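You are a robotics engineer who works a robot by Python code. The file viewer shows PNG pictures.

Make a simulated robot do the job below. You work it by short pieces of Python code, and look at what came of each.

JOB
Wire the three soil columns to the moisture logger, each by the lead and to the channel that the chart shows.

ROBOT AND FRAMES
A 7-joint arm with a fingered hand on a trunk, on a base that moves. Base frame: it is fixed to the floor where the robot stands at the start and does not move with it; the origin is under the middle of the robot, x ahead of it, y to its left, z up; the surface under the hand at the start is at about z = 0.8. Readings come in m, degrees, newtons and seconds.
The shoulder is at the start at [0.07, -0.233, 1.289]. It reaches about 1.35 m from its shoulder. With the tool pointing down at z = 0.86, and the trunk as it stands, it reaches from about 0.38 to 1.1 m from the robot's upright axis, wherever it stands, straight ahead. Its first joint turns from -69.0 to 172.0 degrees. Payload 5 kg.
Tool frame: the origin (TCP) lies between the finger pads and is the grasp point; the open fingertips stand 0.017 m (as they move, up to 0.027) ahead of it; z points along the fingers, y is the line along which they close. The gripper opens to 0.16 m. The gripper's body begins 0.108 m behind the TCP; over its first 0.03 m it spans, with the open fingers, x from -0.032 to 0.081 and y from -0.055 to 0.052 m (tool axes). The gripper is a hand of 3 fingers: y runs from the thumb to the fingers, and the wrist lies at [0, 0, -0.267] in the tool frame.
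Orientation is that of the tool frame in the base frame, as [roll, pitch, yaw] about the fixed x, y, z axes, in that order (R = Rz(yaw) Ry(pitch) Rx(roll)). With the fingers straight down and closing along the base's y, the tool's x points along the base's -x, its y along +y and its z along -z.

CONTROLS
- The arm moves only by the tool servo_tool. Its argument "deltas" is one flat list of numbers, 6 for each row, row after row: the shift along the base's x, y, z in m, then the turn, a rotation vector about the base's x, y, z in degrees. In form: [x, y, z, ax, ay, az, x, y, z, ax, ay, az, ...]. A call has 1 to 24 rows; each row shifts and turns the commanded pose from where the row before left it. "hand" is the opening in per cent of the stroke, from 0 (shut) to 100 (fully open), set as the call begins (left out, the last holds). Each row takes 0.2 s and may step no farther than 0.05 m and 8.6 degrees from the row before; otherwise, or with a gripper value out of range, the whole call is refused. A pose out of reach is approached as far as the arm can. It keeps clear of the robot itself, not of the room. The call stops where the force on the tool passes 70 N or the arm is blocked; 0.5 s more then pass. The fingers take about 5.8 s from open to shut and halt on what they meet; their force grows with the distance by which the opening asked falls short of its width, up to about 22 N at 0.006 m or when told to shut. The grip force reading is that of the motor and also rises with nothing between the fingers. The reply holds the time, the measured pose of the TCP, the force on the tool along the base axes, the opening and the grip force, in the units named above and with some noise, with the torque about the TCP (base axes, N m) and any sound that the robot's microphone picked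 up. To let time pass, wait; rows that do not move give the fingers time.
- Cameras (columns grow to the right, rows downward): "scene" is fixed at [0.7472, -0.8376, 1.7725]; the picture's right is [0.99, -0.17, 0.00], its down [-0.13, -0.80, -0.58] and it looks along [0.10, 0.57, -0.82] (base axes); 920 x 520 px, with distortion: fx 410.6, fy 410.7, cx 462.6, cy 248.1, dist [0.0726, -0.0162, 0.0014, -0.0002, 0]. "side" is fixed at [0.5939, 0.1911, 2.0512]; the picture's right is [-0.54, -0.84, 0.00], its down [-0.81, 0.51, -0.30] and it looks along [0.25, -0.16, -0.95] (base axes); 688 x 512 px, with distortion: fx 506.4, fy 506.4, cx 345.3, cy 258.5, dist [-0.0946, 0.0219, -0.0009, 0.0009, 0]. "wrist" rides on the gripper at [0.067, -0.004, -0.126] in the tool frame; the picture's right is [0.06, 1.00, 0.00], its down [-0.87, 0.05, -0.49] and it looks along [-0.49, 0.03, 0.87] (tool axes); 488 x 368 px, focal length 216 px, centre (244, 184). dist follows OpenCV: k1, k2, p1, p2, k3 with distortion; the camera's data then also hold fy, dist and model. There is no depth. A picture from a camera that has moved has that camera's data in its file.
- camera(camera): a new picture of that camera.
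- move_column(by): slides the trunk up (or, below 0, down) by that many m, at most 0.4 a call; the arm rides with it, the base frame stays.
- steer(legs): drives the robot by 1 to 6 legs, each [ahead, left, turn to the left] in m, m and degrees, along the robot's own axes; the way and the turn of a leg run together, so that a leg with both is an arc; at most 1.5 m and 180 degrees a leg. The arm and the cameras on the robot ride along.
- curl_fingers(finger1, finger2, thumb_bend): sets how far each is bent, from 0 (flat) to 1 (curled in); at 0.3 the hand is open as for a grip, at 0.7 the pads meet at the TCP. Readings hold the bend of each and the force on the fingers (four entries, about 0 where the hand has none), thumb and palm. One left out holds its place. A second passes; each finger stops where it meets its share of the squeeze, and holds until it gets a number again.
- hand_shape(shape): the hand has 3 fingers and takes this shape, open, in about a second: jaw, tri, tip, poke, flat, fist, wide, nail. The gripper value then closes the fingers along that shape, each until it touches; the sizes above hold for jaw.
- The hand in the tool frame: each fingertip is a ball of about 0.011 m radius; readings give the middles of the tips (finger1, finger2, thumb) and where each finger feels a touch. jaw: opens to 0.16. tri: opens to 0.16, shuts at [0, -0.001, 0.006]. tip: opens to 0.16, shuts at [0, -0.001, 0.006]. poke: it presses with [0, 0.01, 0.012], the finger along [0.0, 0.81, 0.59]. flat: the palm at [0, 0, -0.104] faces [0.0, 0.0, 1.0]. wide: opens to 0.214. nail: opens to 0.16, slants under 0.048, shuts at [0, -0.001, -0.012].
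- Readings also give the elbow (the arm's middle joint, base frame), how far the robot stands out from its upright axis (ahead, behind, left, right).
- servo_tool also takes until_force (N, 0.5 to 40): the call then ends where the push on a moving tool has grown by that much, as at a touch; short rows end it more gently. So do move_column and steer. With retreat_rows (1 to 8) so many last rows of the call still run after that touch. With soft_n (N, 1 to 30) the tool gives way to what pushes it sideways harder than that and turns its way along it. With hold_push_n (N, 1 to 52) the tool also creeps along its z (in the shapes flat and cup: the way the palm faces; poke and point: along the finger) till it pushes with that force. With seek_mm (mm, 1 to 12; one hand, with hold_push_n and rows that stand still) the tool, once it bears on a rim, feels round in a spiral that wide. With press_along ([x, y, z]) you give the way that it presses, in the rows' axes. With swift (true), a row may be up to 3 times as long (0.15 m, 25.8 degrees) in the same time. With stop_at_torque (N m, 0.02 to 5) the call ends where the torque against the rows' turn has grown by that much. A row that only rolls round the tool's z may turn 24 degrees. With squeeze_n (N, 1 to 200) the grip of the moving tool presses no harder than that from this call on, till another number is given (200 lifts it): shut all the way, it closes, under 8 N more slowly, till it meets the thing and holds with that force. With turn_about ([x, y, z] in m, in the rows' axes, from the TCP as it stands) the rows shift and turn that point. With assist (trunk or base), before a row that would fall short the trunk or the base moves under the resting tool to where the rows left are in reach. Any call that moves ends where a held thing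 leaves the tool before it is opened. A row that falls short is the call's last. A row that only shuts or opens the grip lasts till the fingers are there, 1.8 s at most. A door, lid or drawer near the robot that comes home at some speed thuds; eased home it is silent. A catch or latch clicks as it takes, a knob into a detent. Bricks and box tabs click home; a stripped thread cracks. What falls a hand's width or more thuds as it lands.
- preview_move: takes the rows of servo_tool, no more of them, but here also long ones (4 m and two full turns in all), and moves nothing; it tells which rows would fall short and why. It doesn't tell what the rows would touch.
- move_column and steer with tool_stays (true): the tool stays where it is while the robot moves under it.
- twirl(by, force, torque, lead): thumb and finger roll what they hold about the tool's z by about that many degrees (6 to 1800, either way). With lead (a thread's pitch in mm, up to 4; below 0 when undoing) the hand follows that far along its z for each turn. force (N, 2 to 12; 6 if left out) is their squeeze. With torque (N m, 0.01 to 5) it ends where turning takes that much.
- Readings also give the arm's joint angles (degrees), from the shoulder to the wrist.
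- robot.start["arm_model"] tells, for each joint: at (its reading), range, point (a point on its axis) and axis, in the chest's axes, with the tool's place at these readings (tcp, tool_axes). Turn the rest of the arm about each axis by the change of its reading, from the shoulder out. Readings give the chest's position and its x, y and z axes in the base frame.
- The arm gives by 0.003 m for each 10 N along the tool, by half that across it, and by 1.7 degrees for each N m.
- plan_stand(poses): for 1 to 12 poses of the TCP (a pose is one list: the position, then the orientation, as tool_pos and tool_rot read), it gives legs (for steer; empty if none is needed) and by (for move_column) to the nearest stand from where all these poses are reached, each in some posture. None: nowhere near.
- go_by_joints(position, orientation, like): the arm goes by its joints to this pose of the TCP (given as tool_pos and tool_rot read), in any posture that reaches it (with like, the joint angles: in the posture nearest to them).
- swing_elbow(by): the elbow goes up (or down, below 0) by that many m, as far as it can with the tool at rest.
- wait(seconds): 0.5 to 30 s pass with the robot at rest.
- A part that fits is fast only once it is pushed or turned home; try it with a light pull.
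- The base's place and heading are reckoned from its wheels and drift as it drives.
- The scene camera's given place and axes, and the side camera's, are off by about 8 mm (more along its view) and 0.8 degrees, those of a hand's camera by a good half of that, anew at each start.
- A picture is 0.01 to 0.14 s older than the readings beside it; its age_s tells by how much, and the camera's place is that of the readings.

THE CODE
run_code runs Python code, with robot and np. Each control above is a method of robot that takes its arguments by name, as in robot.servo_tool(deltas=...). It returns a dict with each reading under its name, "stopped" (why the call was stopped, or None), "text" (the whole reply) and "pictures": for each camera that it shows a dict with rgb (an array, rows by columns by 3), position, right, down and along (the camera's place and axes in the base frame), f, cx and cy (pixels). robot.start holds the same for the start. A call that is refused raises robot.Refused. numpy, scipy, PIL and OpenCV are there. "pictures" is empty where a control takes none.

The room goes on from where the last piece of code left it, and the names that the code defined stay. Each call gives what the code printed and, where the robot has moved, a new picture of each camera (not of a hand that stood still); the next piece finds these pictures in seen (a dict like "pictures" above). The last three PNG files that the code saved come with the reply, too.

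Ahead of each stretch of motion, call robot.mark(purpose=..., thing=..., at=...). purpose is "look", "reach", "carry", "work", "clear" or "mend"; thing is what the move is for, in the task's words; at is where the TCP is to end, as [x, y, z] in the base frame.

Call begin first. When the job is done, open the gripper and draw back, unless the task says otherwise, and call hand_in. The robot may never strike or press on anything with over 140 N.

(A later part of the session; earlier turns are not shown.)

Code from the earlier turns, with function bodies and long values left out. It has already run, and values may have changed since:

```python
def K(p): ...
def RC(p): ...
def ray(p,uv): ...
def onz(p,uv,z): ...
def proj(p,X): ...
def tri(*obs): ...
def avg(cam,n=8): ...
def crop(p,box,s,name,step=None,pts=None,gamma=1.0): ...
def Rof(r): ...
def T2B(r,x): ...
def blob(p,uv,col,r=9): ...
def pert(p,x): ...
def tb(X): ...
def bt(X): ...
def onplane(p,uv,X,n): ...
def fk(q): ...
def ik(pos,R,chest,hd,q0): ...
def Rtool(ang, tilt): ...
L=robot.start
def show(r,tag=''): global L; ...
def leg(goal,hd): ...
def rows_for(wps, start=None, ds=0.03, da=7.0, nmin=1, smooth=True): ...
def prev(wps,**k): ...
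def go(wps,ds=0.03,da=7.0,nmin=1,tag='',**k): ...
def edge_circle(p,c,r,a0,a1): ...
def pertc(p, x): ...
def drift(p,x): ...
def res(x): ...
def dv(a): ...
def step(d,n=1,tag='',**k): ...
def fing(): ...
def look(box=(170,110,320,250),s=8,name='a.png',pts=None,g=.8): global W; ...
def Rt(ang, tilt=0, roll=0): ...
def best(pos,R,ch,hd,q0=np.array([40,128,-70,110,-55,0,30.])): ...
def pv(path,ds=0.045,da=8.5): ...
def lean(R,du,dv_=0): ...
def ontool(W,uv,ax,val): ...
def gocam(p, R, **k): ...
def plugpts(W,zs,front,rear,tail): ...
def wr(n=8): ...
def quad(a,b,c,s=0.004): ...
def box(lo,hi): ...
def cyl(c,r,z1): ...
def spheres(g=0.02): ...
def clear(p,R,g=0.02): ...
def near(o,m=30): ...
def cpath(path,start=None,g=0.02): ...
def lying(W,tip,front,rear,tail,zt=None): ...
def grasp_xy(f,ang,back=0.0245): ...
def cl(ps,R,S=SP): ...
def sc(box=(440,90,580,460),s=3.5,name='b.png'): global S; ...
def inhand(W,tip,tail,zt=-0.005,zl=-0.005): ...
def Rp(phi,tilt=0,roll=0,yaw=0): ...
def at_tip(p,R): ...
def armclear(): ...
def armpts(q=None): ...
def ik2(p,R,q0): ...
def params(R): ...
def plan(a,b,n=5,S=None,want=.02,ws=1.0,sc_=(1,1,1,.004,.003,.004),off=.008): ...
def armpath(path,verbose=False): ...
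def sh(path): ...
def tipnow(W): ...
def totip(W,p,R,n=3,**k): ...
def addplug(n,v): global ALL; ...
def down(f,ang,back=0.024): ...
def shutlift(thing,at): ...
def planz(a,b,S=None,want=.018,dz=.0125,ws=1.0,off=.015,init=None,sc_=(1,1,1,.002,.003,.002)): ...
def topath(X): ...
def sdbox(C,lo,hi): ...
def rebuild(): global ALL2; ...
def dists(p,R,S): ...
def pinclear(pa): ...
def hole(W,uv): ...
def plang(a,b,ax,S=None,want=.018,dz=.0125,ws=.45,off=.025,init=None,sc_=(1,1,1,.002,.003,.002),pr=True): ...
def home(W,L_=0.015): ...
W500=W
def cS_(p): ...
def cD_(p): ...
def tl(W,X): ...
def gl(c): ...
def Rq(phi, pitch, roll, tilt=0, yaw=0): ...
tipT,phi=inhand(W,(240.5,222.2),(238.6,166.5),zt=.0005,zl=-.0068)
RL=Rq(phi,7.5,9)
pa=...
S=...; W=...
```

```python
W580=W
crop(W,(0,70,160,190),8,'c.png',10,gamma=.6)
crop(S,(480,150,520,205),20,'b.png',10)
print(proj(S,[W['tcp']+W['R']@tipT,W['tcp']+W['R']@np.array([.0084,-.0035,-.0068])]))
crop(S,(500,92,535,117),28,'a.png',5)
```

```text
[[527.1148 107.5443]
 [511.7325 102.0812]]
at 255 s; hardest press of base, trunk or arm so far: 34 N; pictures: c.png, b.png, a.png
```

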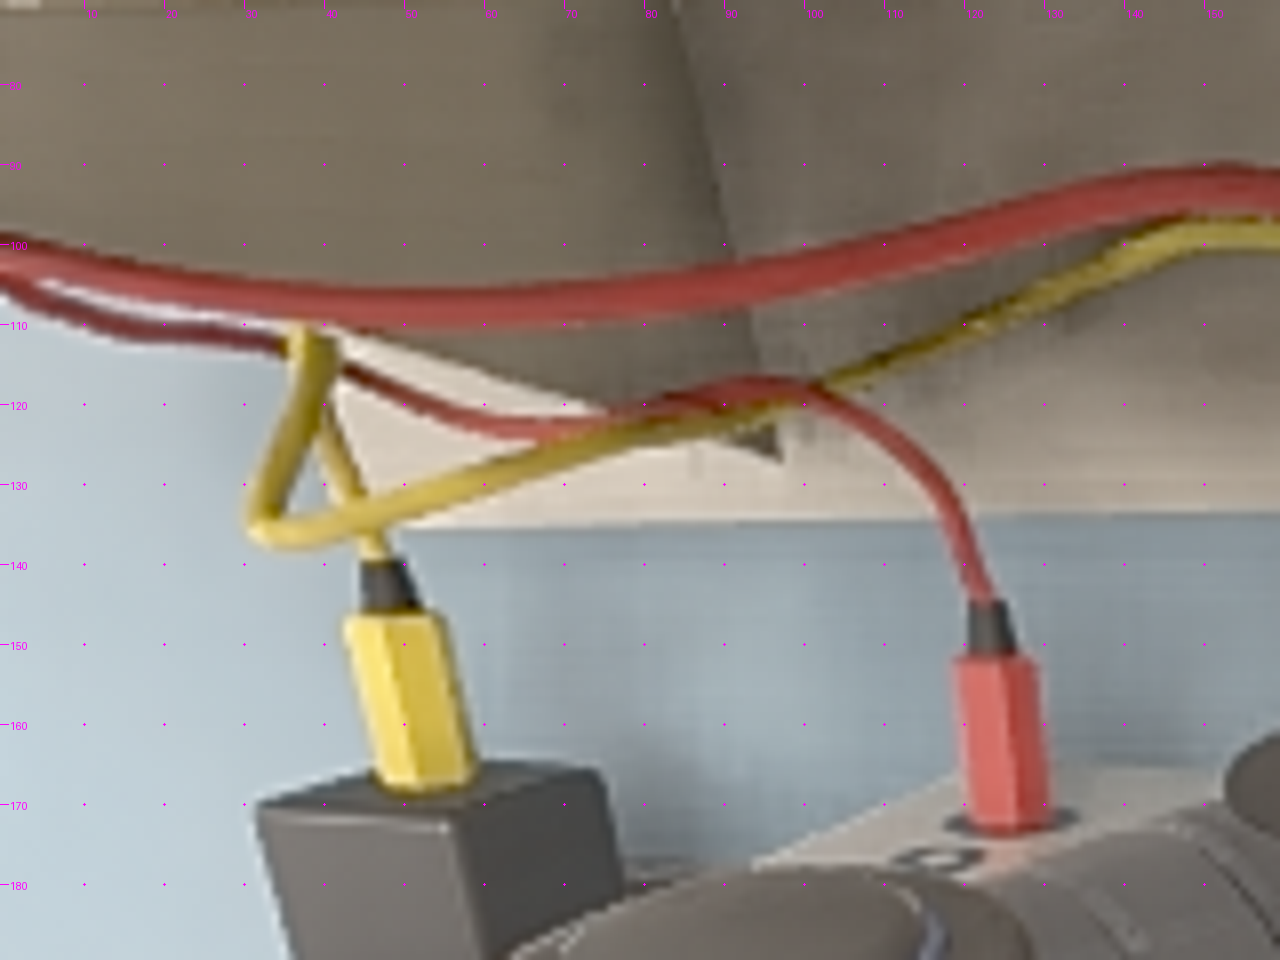

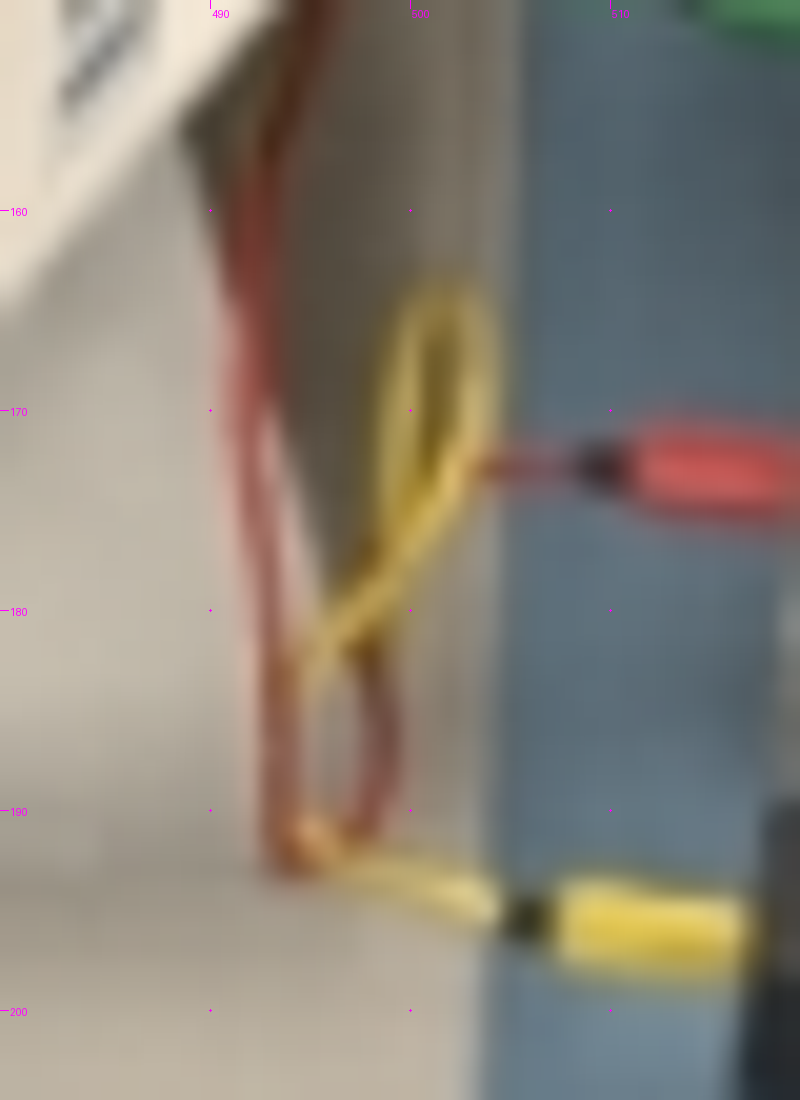

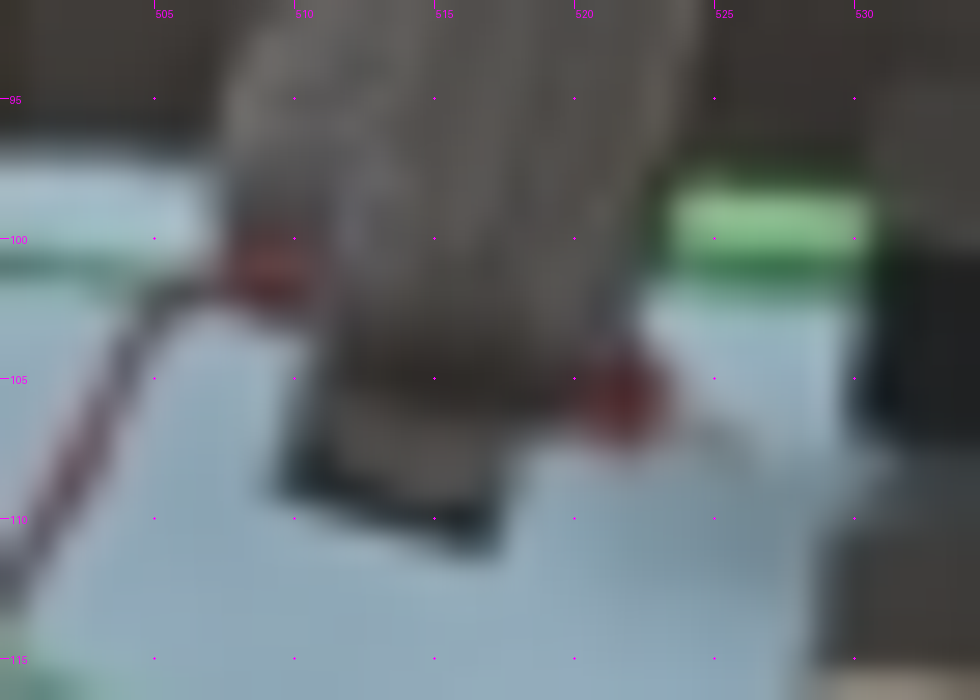

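```python
go(sh([((.945,.675,.971),Rp(-3,8,11))]),ds=.012,da=5,until_force=3); fing()
W=look()
S=sc(box=(460,80,560,220),s=8)
crop(W,(0,40,240,200),5,'c.png',10,gamma=.6)
```

```text
t 259.2 tcp [0.9461 0.6781 0.9688] rot [-168.6, -7.7, 156.9] F [-0.5 -0.5 -0.9] T [-0.01  0.01 -0.01] gap 0.0013 gf 7.9 stop None
   > touch: [[0.0079, 0.0009, -0.0079], [-0.0185, 0.0054, -0.0041], [-0.0011, -0.0079, -0.0078]]
   > joints allow a turn about the tool's z of: [100.0, -250.0]
   > hardest press of base, trunk or arm so far: 34 N
   > stops so far: 1
tips [[0.0157, 0.008, -0.0098], [-0.0153, 0.0124, -0.0112], [0.0002, -0.0155, -0.0138]] ff [0.6, 4.0, 0.0, 0.0, 6.9, 0.0] j [-13.5, 127.2, -21.5, 107.9, -58.4, 27.9, 71.4]
camtcp [0.9456 0.6749 0.9709]
at 259 s; hardest press of base, trunk or arm so far: 34 N; pictures: scene, wrist, side, a.png, b.png, c.png
```

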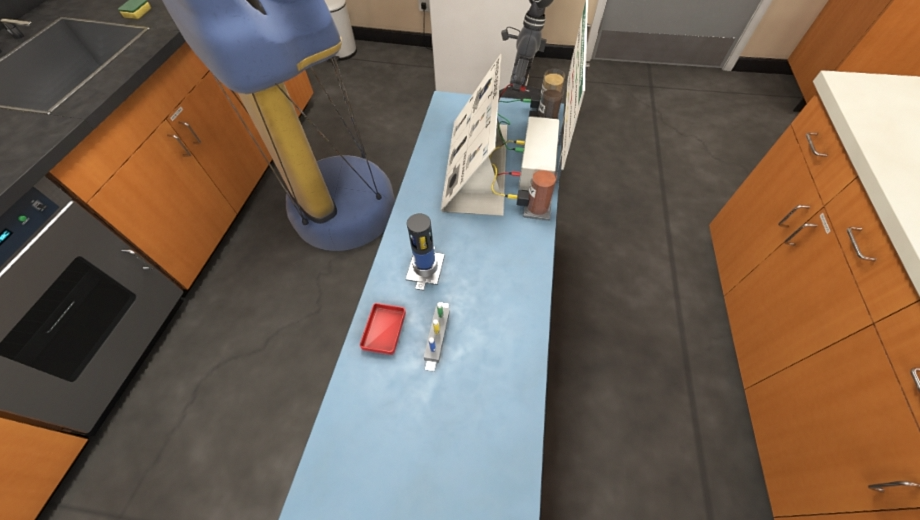

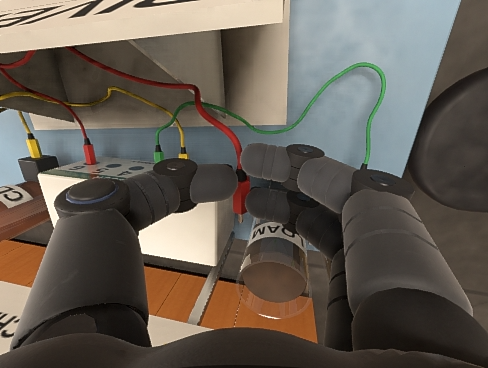

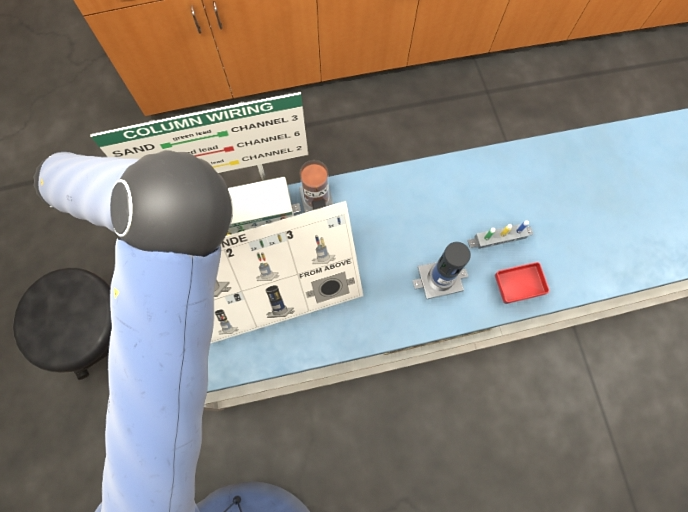

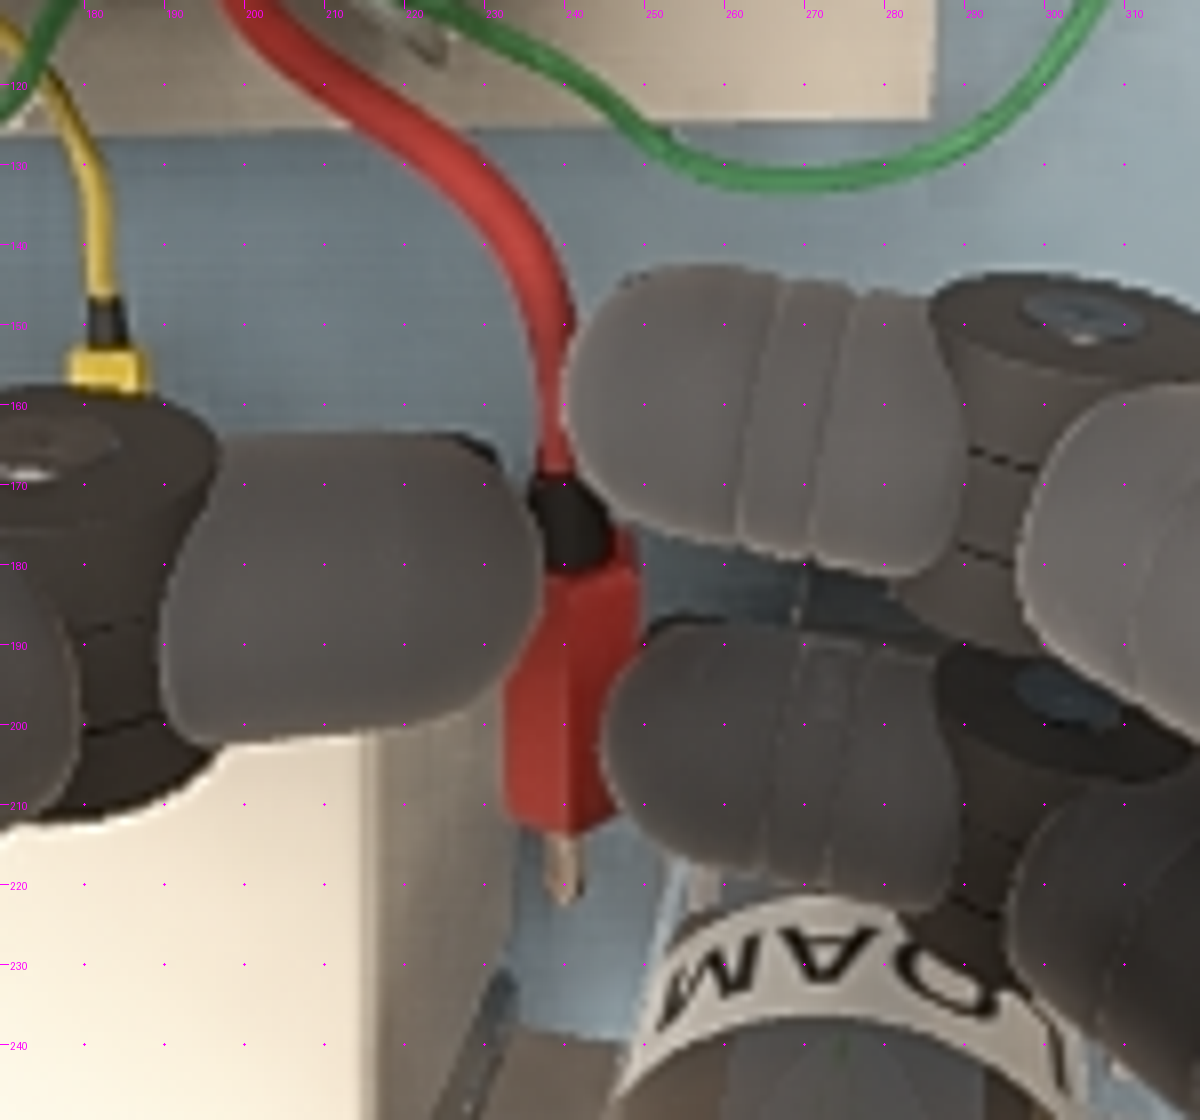

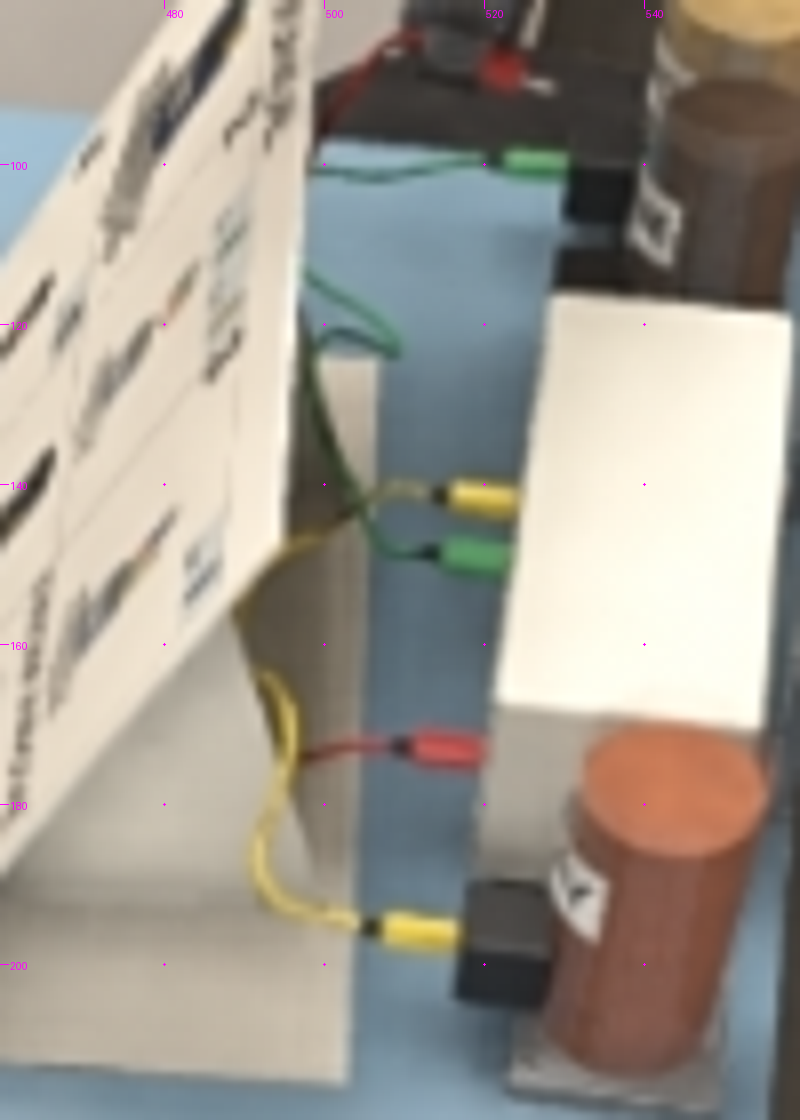

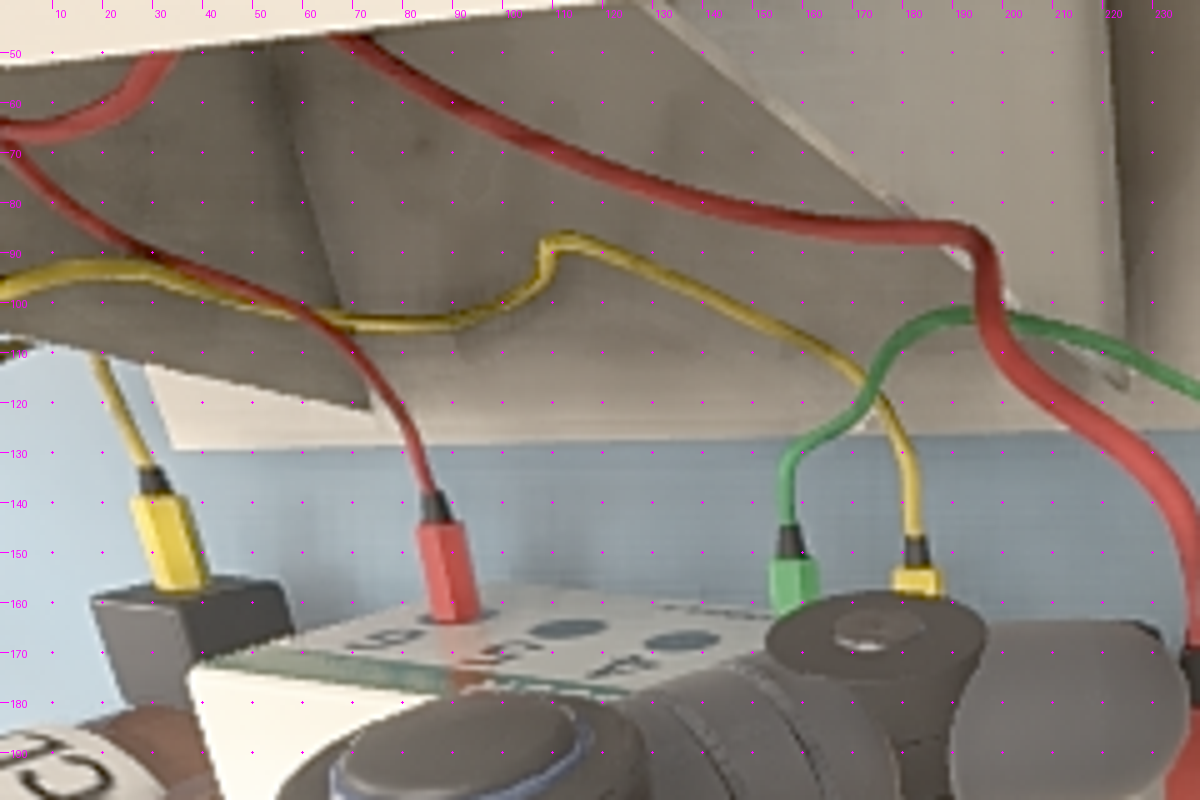

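```python
tipT,phi=inhand(W,(239.8,222.7),(239.0,166.5),zt=.0003,zl=-.0068)
print(proj(S,[W['tcp']+W['R']@tipT]))
pa=[((.945,.711,.948),Rp(-4,6,15)),((.947,.718,.895),Rp(phi,2,13)),at_tip((.991,.7135,.847),Rq(phi,4.5,9))]
cpath(pa,g=.002); armpath(sh(pa))
go(sh(pa),ds=.013,da=4); fing()
W=look(box=(195,155,285,255),s=11,g=.55); print(tipnow(W))
S=sc(box=(460,60,560,200),s=8)
```

```text
tip [-0.0428  0.0002  0.0003] tail [ 0.0084 -0.0033 -0.0068] phi -3.9128161328742377 len 0.0517718619531465
[[528.3664  90.7121]]
   sign (24, 'cam', [0.946, 0.69, 0.961])
   sand (27, 'finger', [0.948, 0.716, 0.844])
   loam (27, 'finger', [0.948, 0.716, 0.848])
   psand (20, 'finger', [0.948, 0.716, 0.844])
forearm axis to (chart,sign): [181 155] end q [-25. 120. -16. 112. -50.   5.  82.]
 t 262.1 tcp [0.9474 0.7147 0.8405] rot [-171.0, 5.3, 156.1] F [0.2 0.1 0.3] T [-0.01 -0.   -0.03] gap 0.0008 gf 7.8 stop None
   > touch: [[0.0085, 0.0009, -0.0075], [-0.0183, 0.0047, -0.004], [-0.001, -0.007, -0.0072]]
   > joints allow a turn about the tool's z of: [90.0, -260.0]
   > hardest press of base, trunk or arm so far: 34 N
   > stops so far: 1
tips [[0.0145, 0.0071, -0.0098], [-0.0153, 0.0124, -0.0112], [0.0002, -0.0155, -0.0138]] ff [0.9, 4.2, 0.0, 0.0, 7.6, 0.0] j [-22.7, 119.5, -16.1, 113.7, -50.9, 3.5, 83.3]
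camtcp [0.9492 0.7133 0.8452]
[0.9917 0.7108 0.849 ]
at 263 s; hardest press of base, trunk or arm so far: 34 N; pictures: scene, wrist, side, a.png, b.png
```

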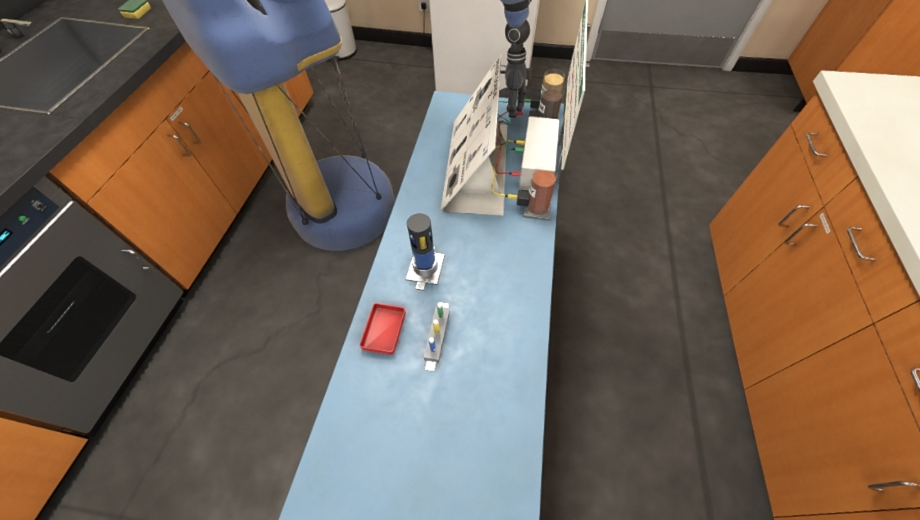

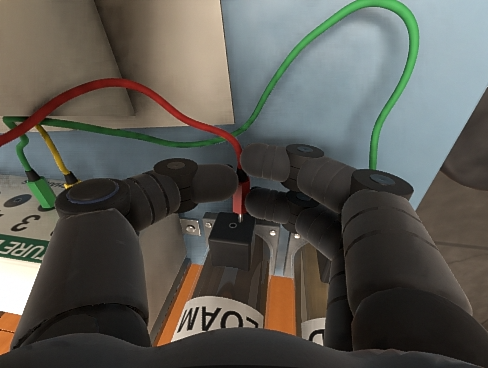

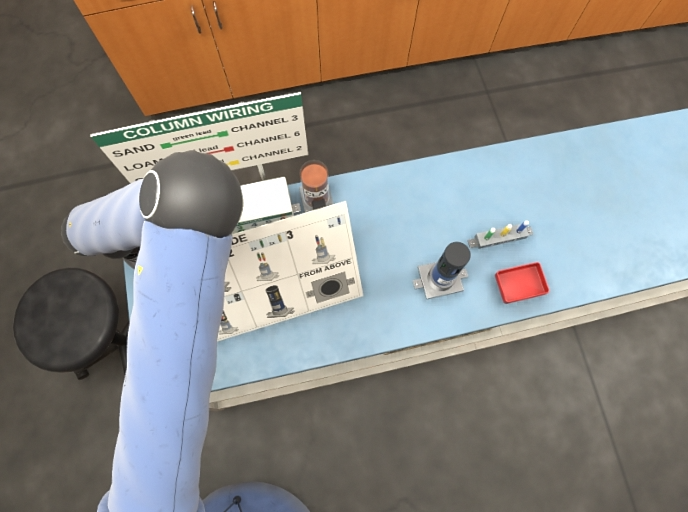

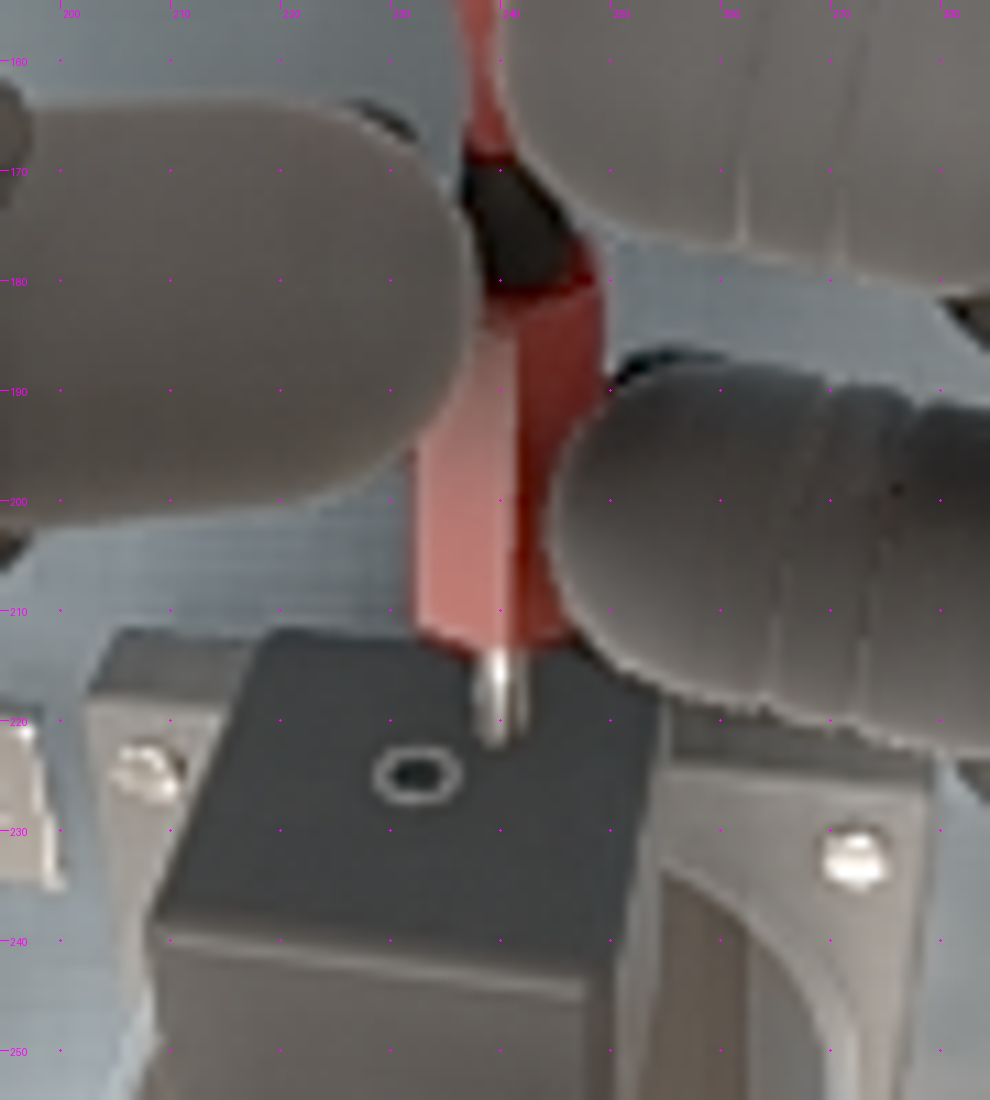

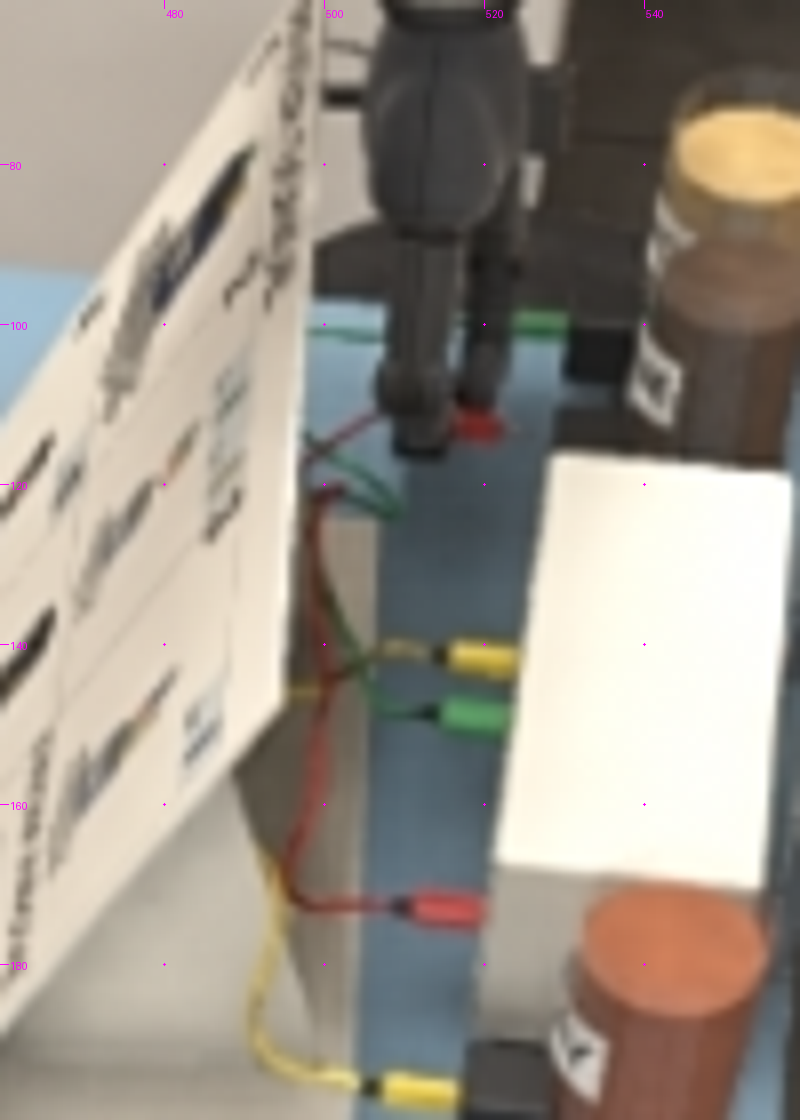

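```python
tipT,phi=inhand(W,(239.8,222.6),(239.3,166.5),zt=.0002,zl=-.0066)
s=hole(W,(232.4,224.9)); print(s,tipnow(W))
for uv in[(208.5,238.5),(250,244),(218.5,211.5)]: print(hole(W,uv))
RL=Rq(phi+.5,7,9)
print(near(clear(*at_tip(s-[.003,0,0],RL),.002),30))
if abs(s[2]-.843)<.003 and abs(s[1]-.705)<.004:
    totip(W,s-[.003,0,0],RL,4,until_force=4); fing()
    W=look(box=(205,185,275,245),s=14,g=.55); print(tipnow(W),proj(W,[bt(s)]))
```

```text
tip [-0.0426  0.0002  0.0002] tail [ 0.0083 -0.0031 -0.0066] phi -3.7095177028036095 len 0.05146010666622176
[0.9993 0.7038 0.8448] [0.9915 0.7108 0.849 ]
[0.9993 0.6887 0.8618]
[0.9993 0.7207 0.862 ]
[0.9993 0.6883 0.8307]
{'sign': (22, 'cam'), 'sand': (27, 'finger'), 'loam': (21, 'finger'), 'psand': (26, 'finger')}
 t 263.8 tcp [0.9537 0.7058 0.8361] rot [-170.9, 7.1, 157.9] F [ 0.4  0.7 -0.3] T [0.05 0.01 0.  ] gap 0.0008 gf 7.8 stop None
   > touch: [[0.0075, 0.0015, -0.0082], [-0.0186, 0.0051, -0.0034], [-0.0008, -0.0075, -0.008]]
   > joints allow a turn about the tool's z of: [90.0, -260.0]
   > hardest press of base, trunk or arm so far: 34 N
   > stops so far: 1
tips [[0.0145, 0.0071, -0.0098], [-0.0153, 0.0124, -0.0112], [0.0002, -0.0155, -0.0138]] ff [0.9, 4.4, 0.0, 0.0, 7.7, 0.1] j [-22.0, 119.1, -17.8, 114.0, -49.8, 0.8, 81.5]
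camtcp [0.9525 0.704  0.8381]
[0.9948 0.7027 0.8431] [[240.7148 228.4201]]
at 264 s; hardest press of base, trunk or arm so far: 34 N; pictures: scene, wrist, side, a.png
```

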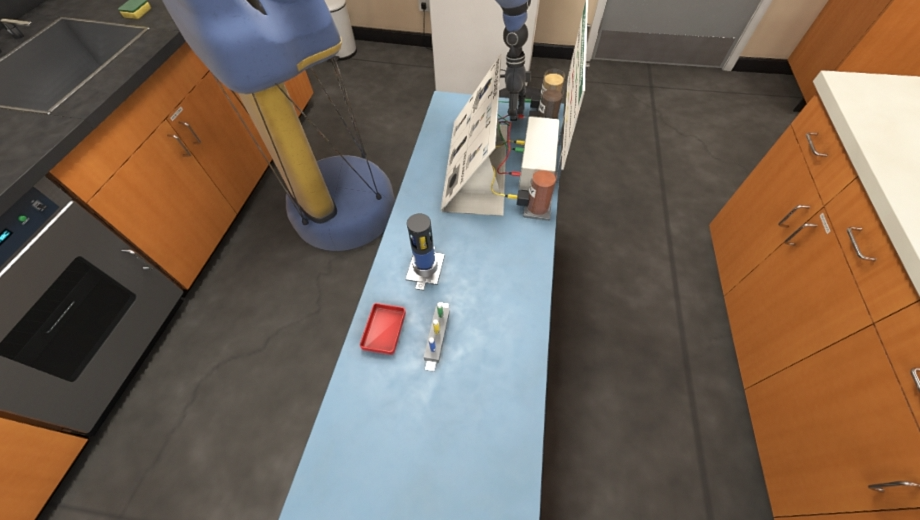

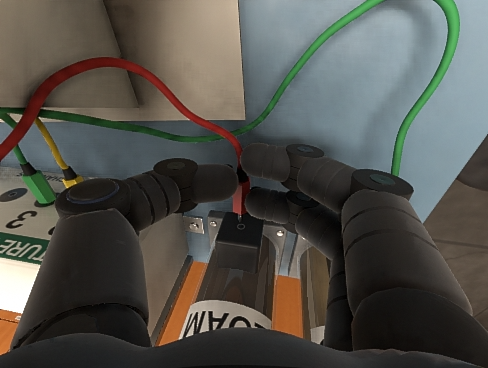

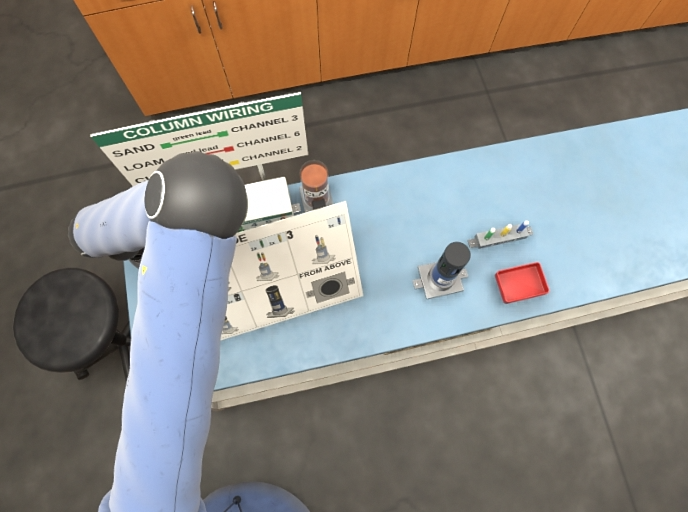

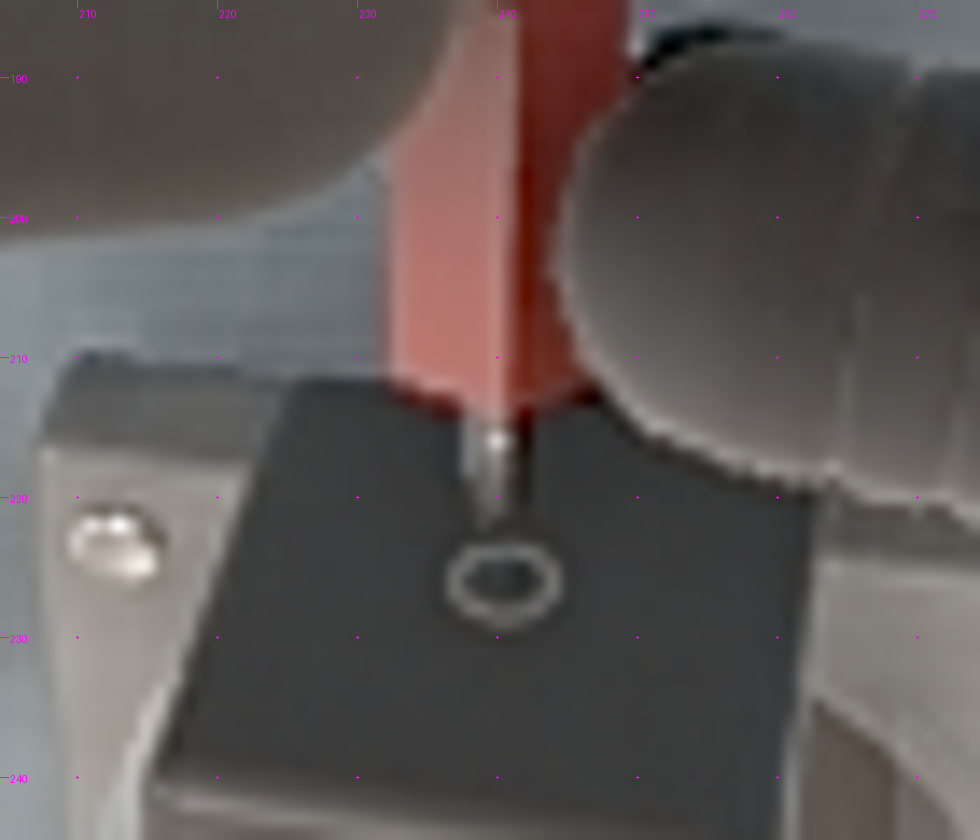

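```python
s=hole(W,(240.5,226.1)); t_=tipnow(W); print(s,t_)
robot.mark(purpose='work',thing='red lead plug into the loam column socket',at=bt(at_tip(s+[.0145,0,0],RL)[0]).tolist())
totip(W,[t_[0]+.010,s[1]+.0002,t_[2]-.0001],RL,6,until_force=6); fing()
W=look(box=(205,155,285,245),s=12,g=.55); print(tipnow(W),proj(W,[bt(s),bt(s-[.046,0,0])]))
```

```text
[0.9993 0.7032 0.8425] [0.9948 0.7027 0.8431]
 t 266.3 tcp [0.9629 0.7064 0.8362] rot [-171.0, 7.5, 157.8] F [-2.7  0.8  0.6] T [ 0.02 -0.07  0.  ] gap 0.0008 gf 11.2 stop None
   > touch: [[0.0085, 0.0011, -0.0075], [-0.0194, 0.0047, -0.0041], [-0.0009, -0.0054, -0.0076]]
   > joints allow a turn about the tool's z of: [100.0, -260.0]
   > hardest press of base, trunk or arm so far: 34 N
   > stops so far: 1
tips [[0.0145, 0.0071, -0.0098], [-0.0153, 0.0124, -0.0112], [0.0002, -0.0155, -0.0138]] ff [1.3, 5.6, 0.1, 0.0, 10.3, 0.0] j [-22.8, 119.3, -17.4, 113.0, -49.3, 1.0, 81.0]
camtcp [0.963  0.7054 0.8389]
[1.0052 0.7042 0.8442] [[238.8834 215.3718]
 [239.1943 163.9114]]
at 266 s; hardest press of base, trunk or arm so far: 34 N; pictures: scene, wrist, side, a.png
```

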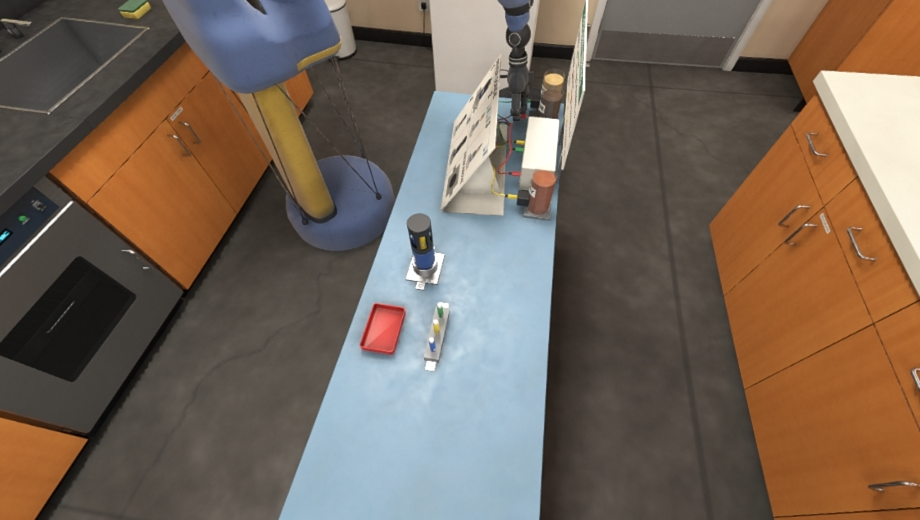

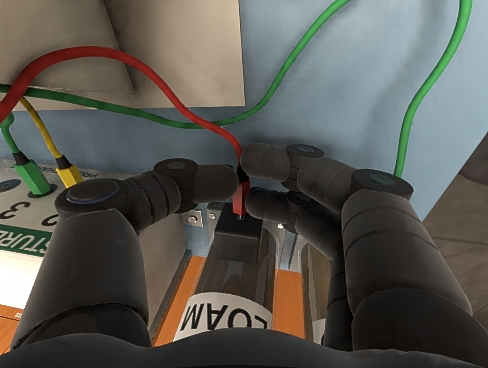

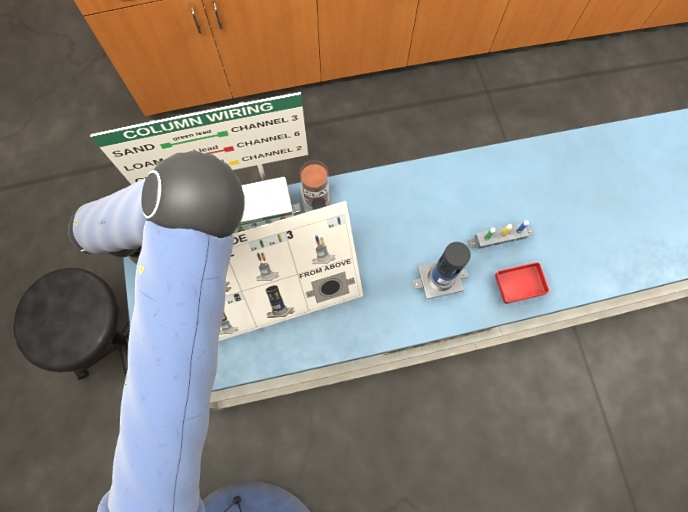

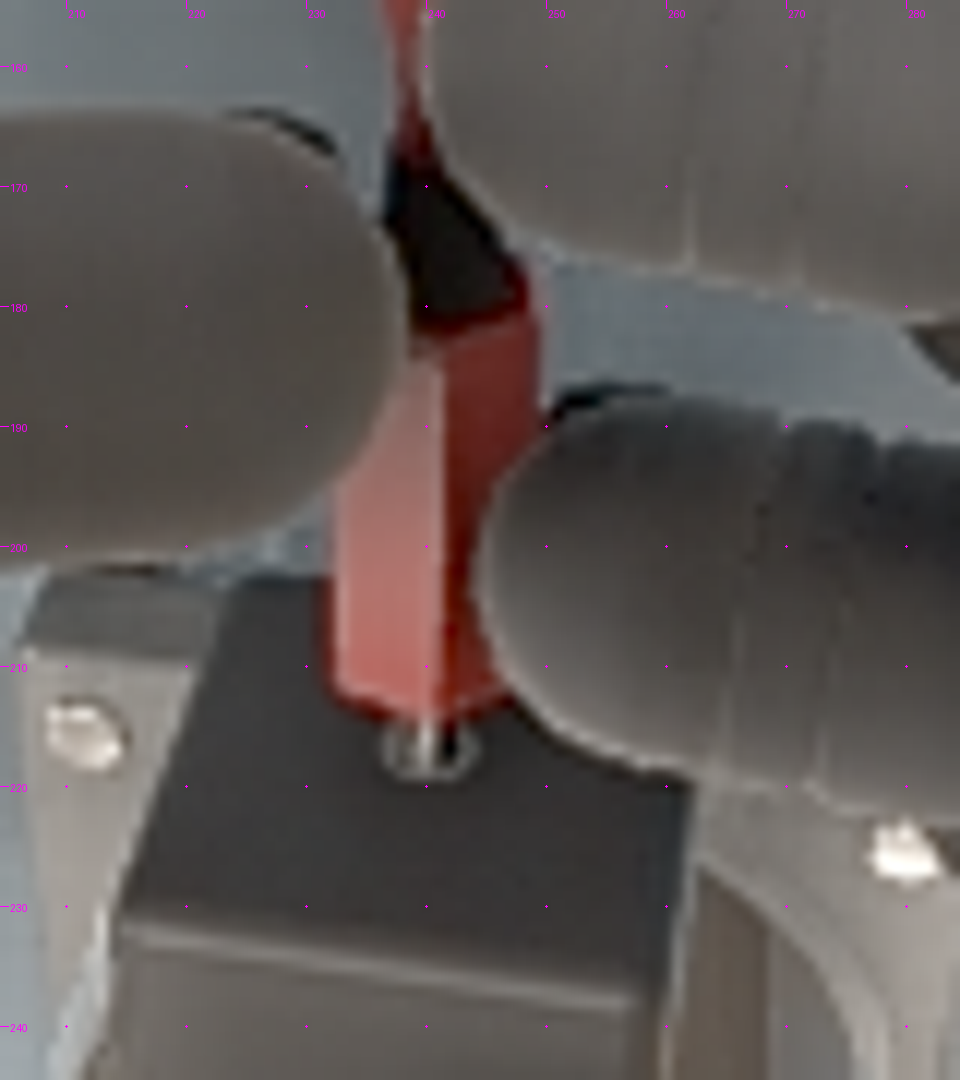

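```python
up=-W['R'][:,2]*0.0002
show(robot.servo_tool(deltas=list(up)+[0]*15,hand=0,squeeze_n=22)); fing()
if L['grip_force']>15:
    step([0.0135,0,0],9,until_force=24); fing()
W=look(box=(205,155,285,245),s=12,g=.55); print(tipnow(W))
```

```text
t 267.0 tcp [0.963  0.7066 0.8362] rot [-171.0, 7.5, 157.8] F [-2.7  0.6 -1.2] T [-0.02 -0.02  0.05] gap 0.0 gf 22.1 stop None
   > mean force: [-2.36, 1.56, 0.19]
   > touch: [[0.0076, 0.0025, -0.008], [-0.019, 0.0064, -0.0035], [-0.0023, -0.0055, -0.0081]]
   > joints allow a turn about the tool's z of: [100.0, -260.0]
   > hardest press of base, trunk or arm so far: 34 N
   > stops so far: 1
tips [[0.0145, 0.0071, -0.0098], [-0.0153, 0.0124, -0.0112], [0.0003, -0.0132, -0.014]] ff [4.2, 11.0, 0.0, 0.2, 19.2, 0.1] j [-22.8, 119.3, -17.4, 113.0, -49.3, 1.0, 81.0]
 t 269.0 tcp [0.9706 0.706  0.8349] rot [-170.8, 7.5, 158.0] F [-18.1  -0.1  -0.3] T [-0.02 -0.09  0.06] gap 0.0 gf 22.4 stop None
   > touch: [[0.0092, 0.002, -0.008], [-0.0196, 0.0052, -0.004], [-0.0012, -0.0047, -0.0085]]
   > joints allow a turn about the tool's z of: [100.0, -260.0]
   > heard: snap
   > hardest press of base, trunk or arm so far: 34 N
   > stops so far: 1
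tips [[0.0145, 0.0071, -0.0098], [-0.0153, 0.0124, -0.0112], [0.0003, -0.0132, -0.014]] ff [6.2, 11.2, 0.1, 0.0, 22.6, 0.0] j [-23.7, 119.1, -16.7, 111.6, -49.4, 1.7, 80.1]
camtcp [0.9707 0.7056 0.8387]
[1.013  0.7046 0.8439]
at 269 s; hardest press of base, trunk or arm so far: 34 N; pictures: scene, wrist, side, a.png
```

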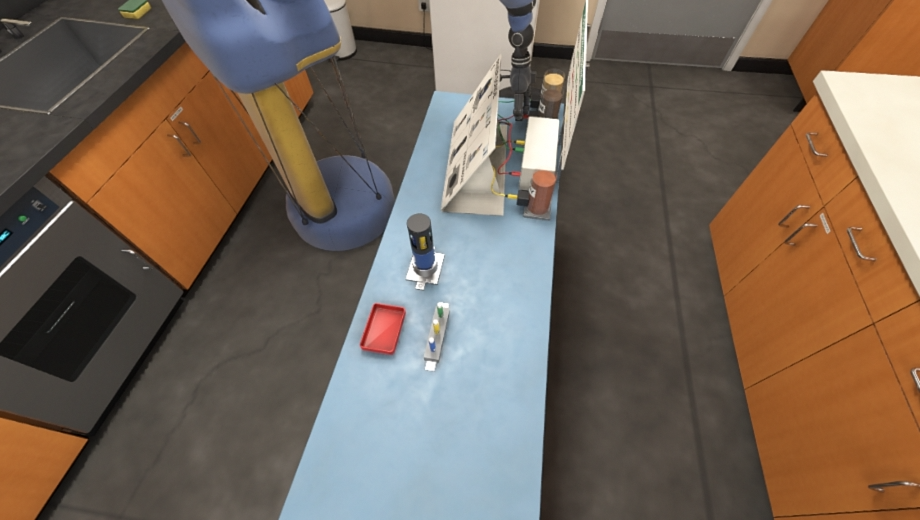

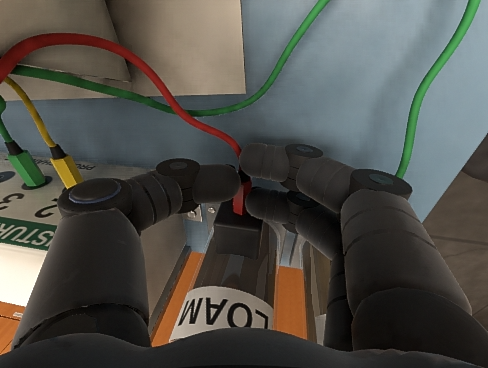

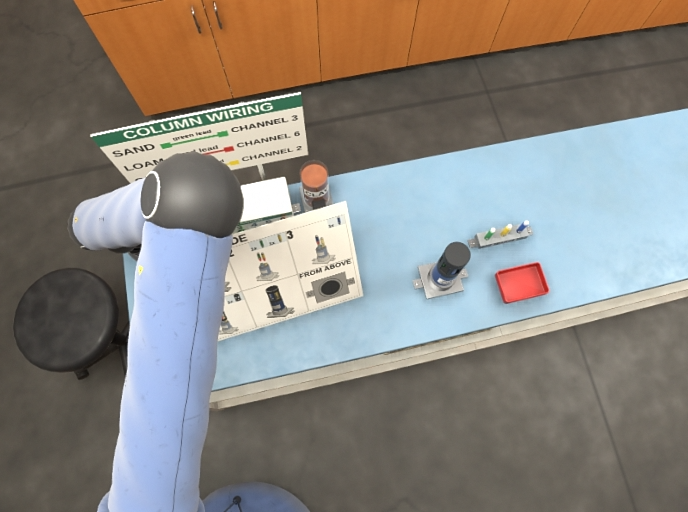

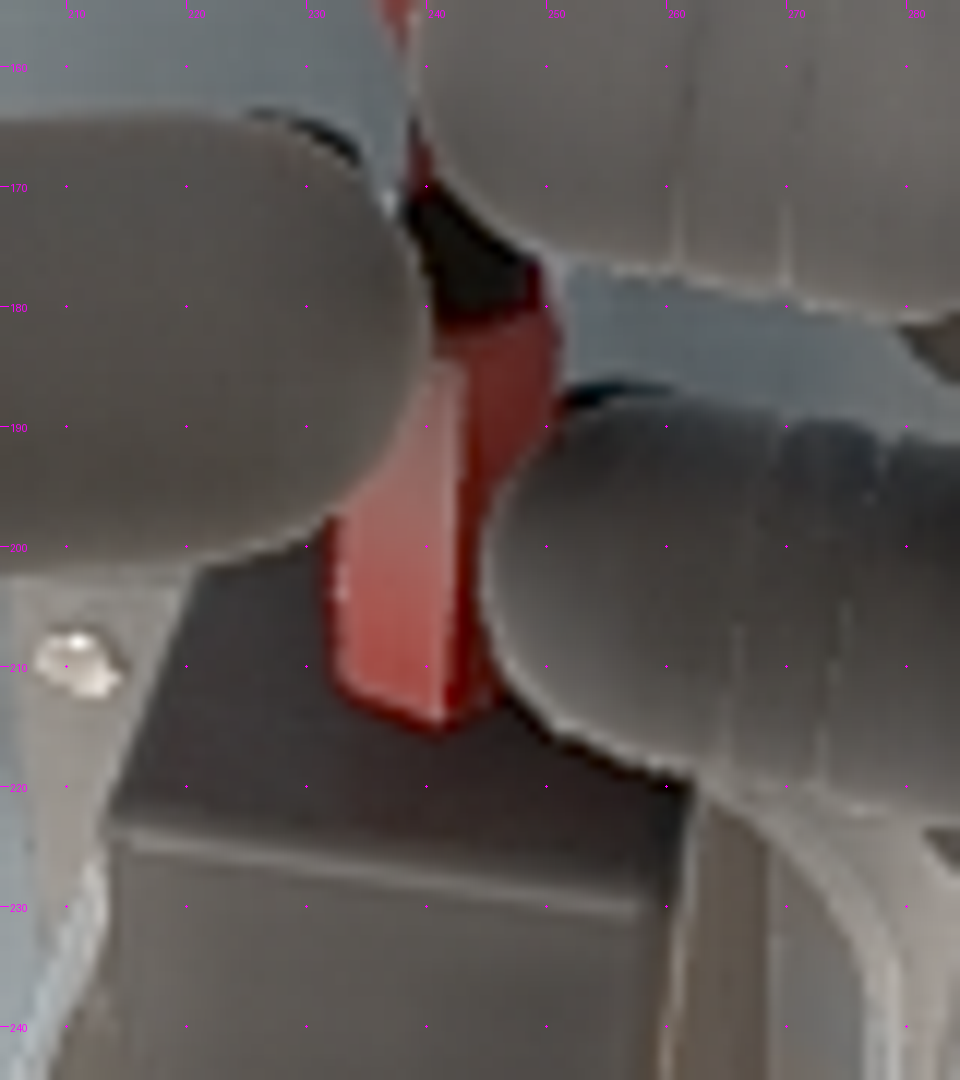

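```python
show(robot.servo_tool(deltas=(list(bt(np.array([-0.009/3,0,0])))+[0]*3)*3+[0]*12))
Fm=tb(L['mean force']); print(Fm)
W=look(box=(205,155,285,245),s=12,g=.55)
addplug('ploam',.7044)
pa=[((.966,.710,.862),Rq(-3.2,5,9.5)),((.962,.722,.92),Rp(-3,2,13)),((.96,.728,1.0),Rp(-2,4,12)),((.955,.725,1.05),Rp(0,3,8))]
cpath(pa[1:],start=(bt(pa[0][0]),pa[0][1])); armpath(pa); print(near(clear(*pa[-1],g=.12),60))
```

```text
t 270.1 tcp [0.9704 0.7062 0.8361] rot [-170.9, 7.6, 157.9] F [ 5.8 -1.3 -1.2] T [-0.01  0.07  0.01] gap 0.0 gf 21.3 stop None
   > mean force: [3.77, -3.25, -0.63]
   > touch: [[0.0082, 0.003, -0.0079], [-0.0192, 0.0054, -0.004], [-0.0015, -0.0053, -0.0071]]
   > joints allow a turn about the tool's z of: [100.0, -260.0]
   > hardest press of base, trunk or arm so far: 34 N
   > stops so far: 1
[ 4.6603 -1.7483 -0.63  ]
camtcp [0.9705 0.706  0.8389]
   sign (28, 'cam', [0.966, 0.71, 0.862])
   logger (32, 'thumb', [0.966, 0.71, 0.862])
   sand (18, 'finger', [0.966, 0.71, 0.862])
   loam (13, 'finger', [0.966, 0.71, 0.862])
   psand (28, 'finger', [0.966, 0.71, 0.862])
   ploam (19, 'thumb', [0.966, 0.71, 0.862])
forearm axis to (chart,sign): [177 146] end q [ -9. 130. -18. 109. -60.  29.  71.]
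{'sign': (46, 'thumb')}
at 270 s; hardest press of base, trunk or arm so far: 34 N; pictures: scene, wrist, side, a.png
```

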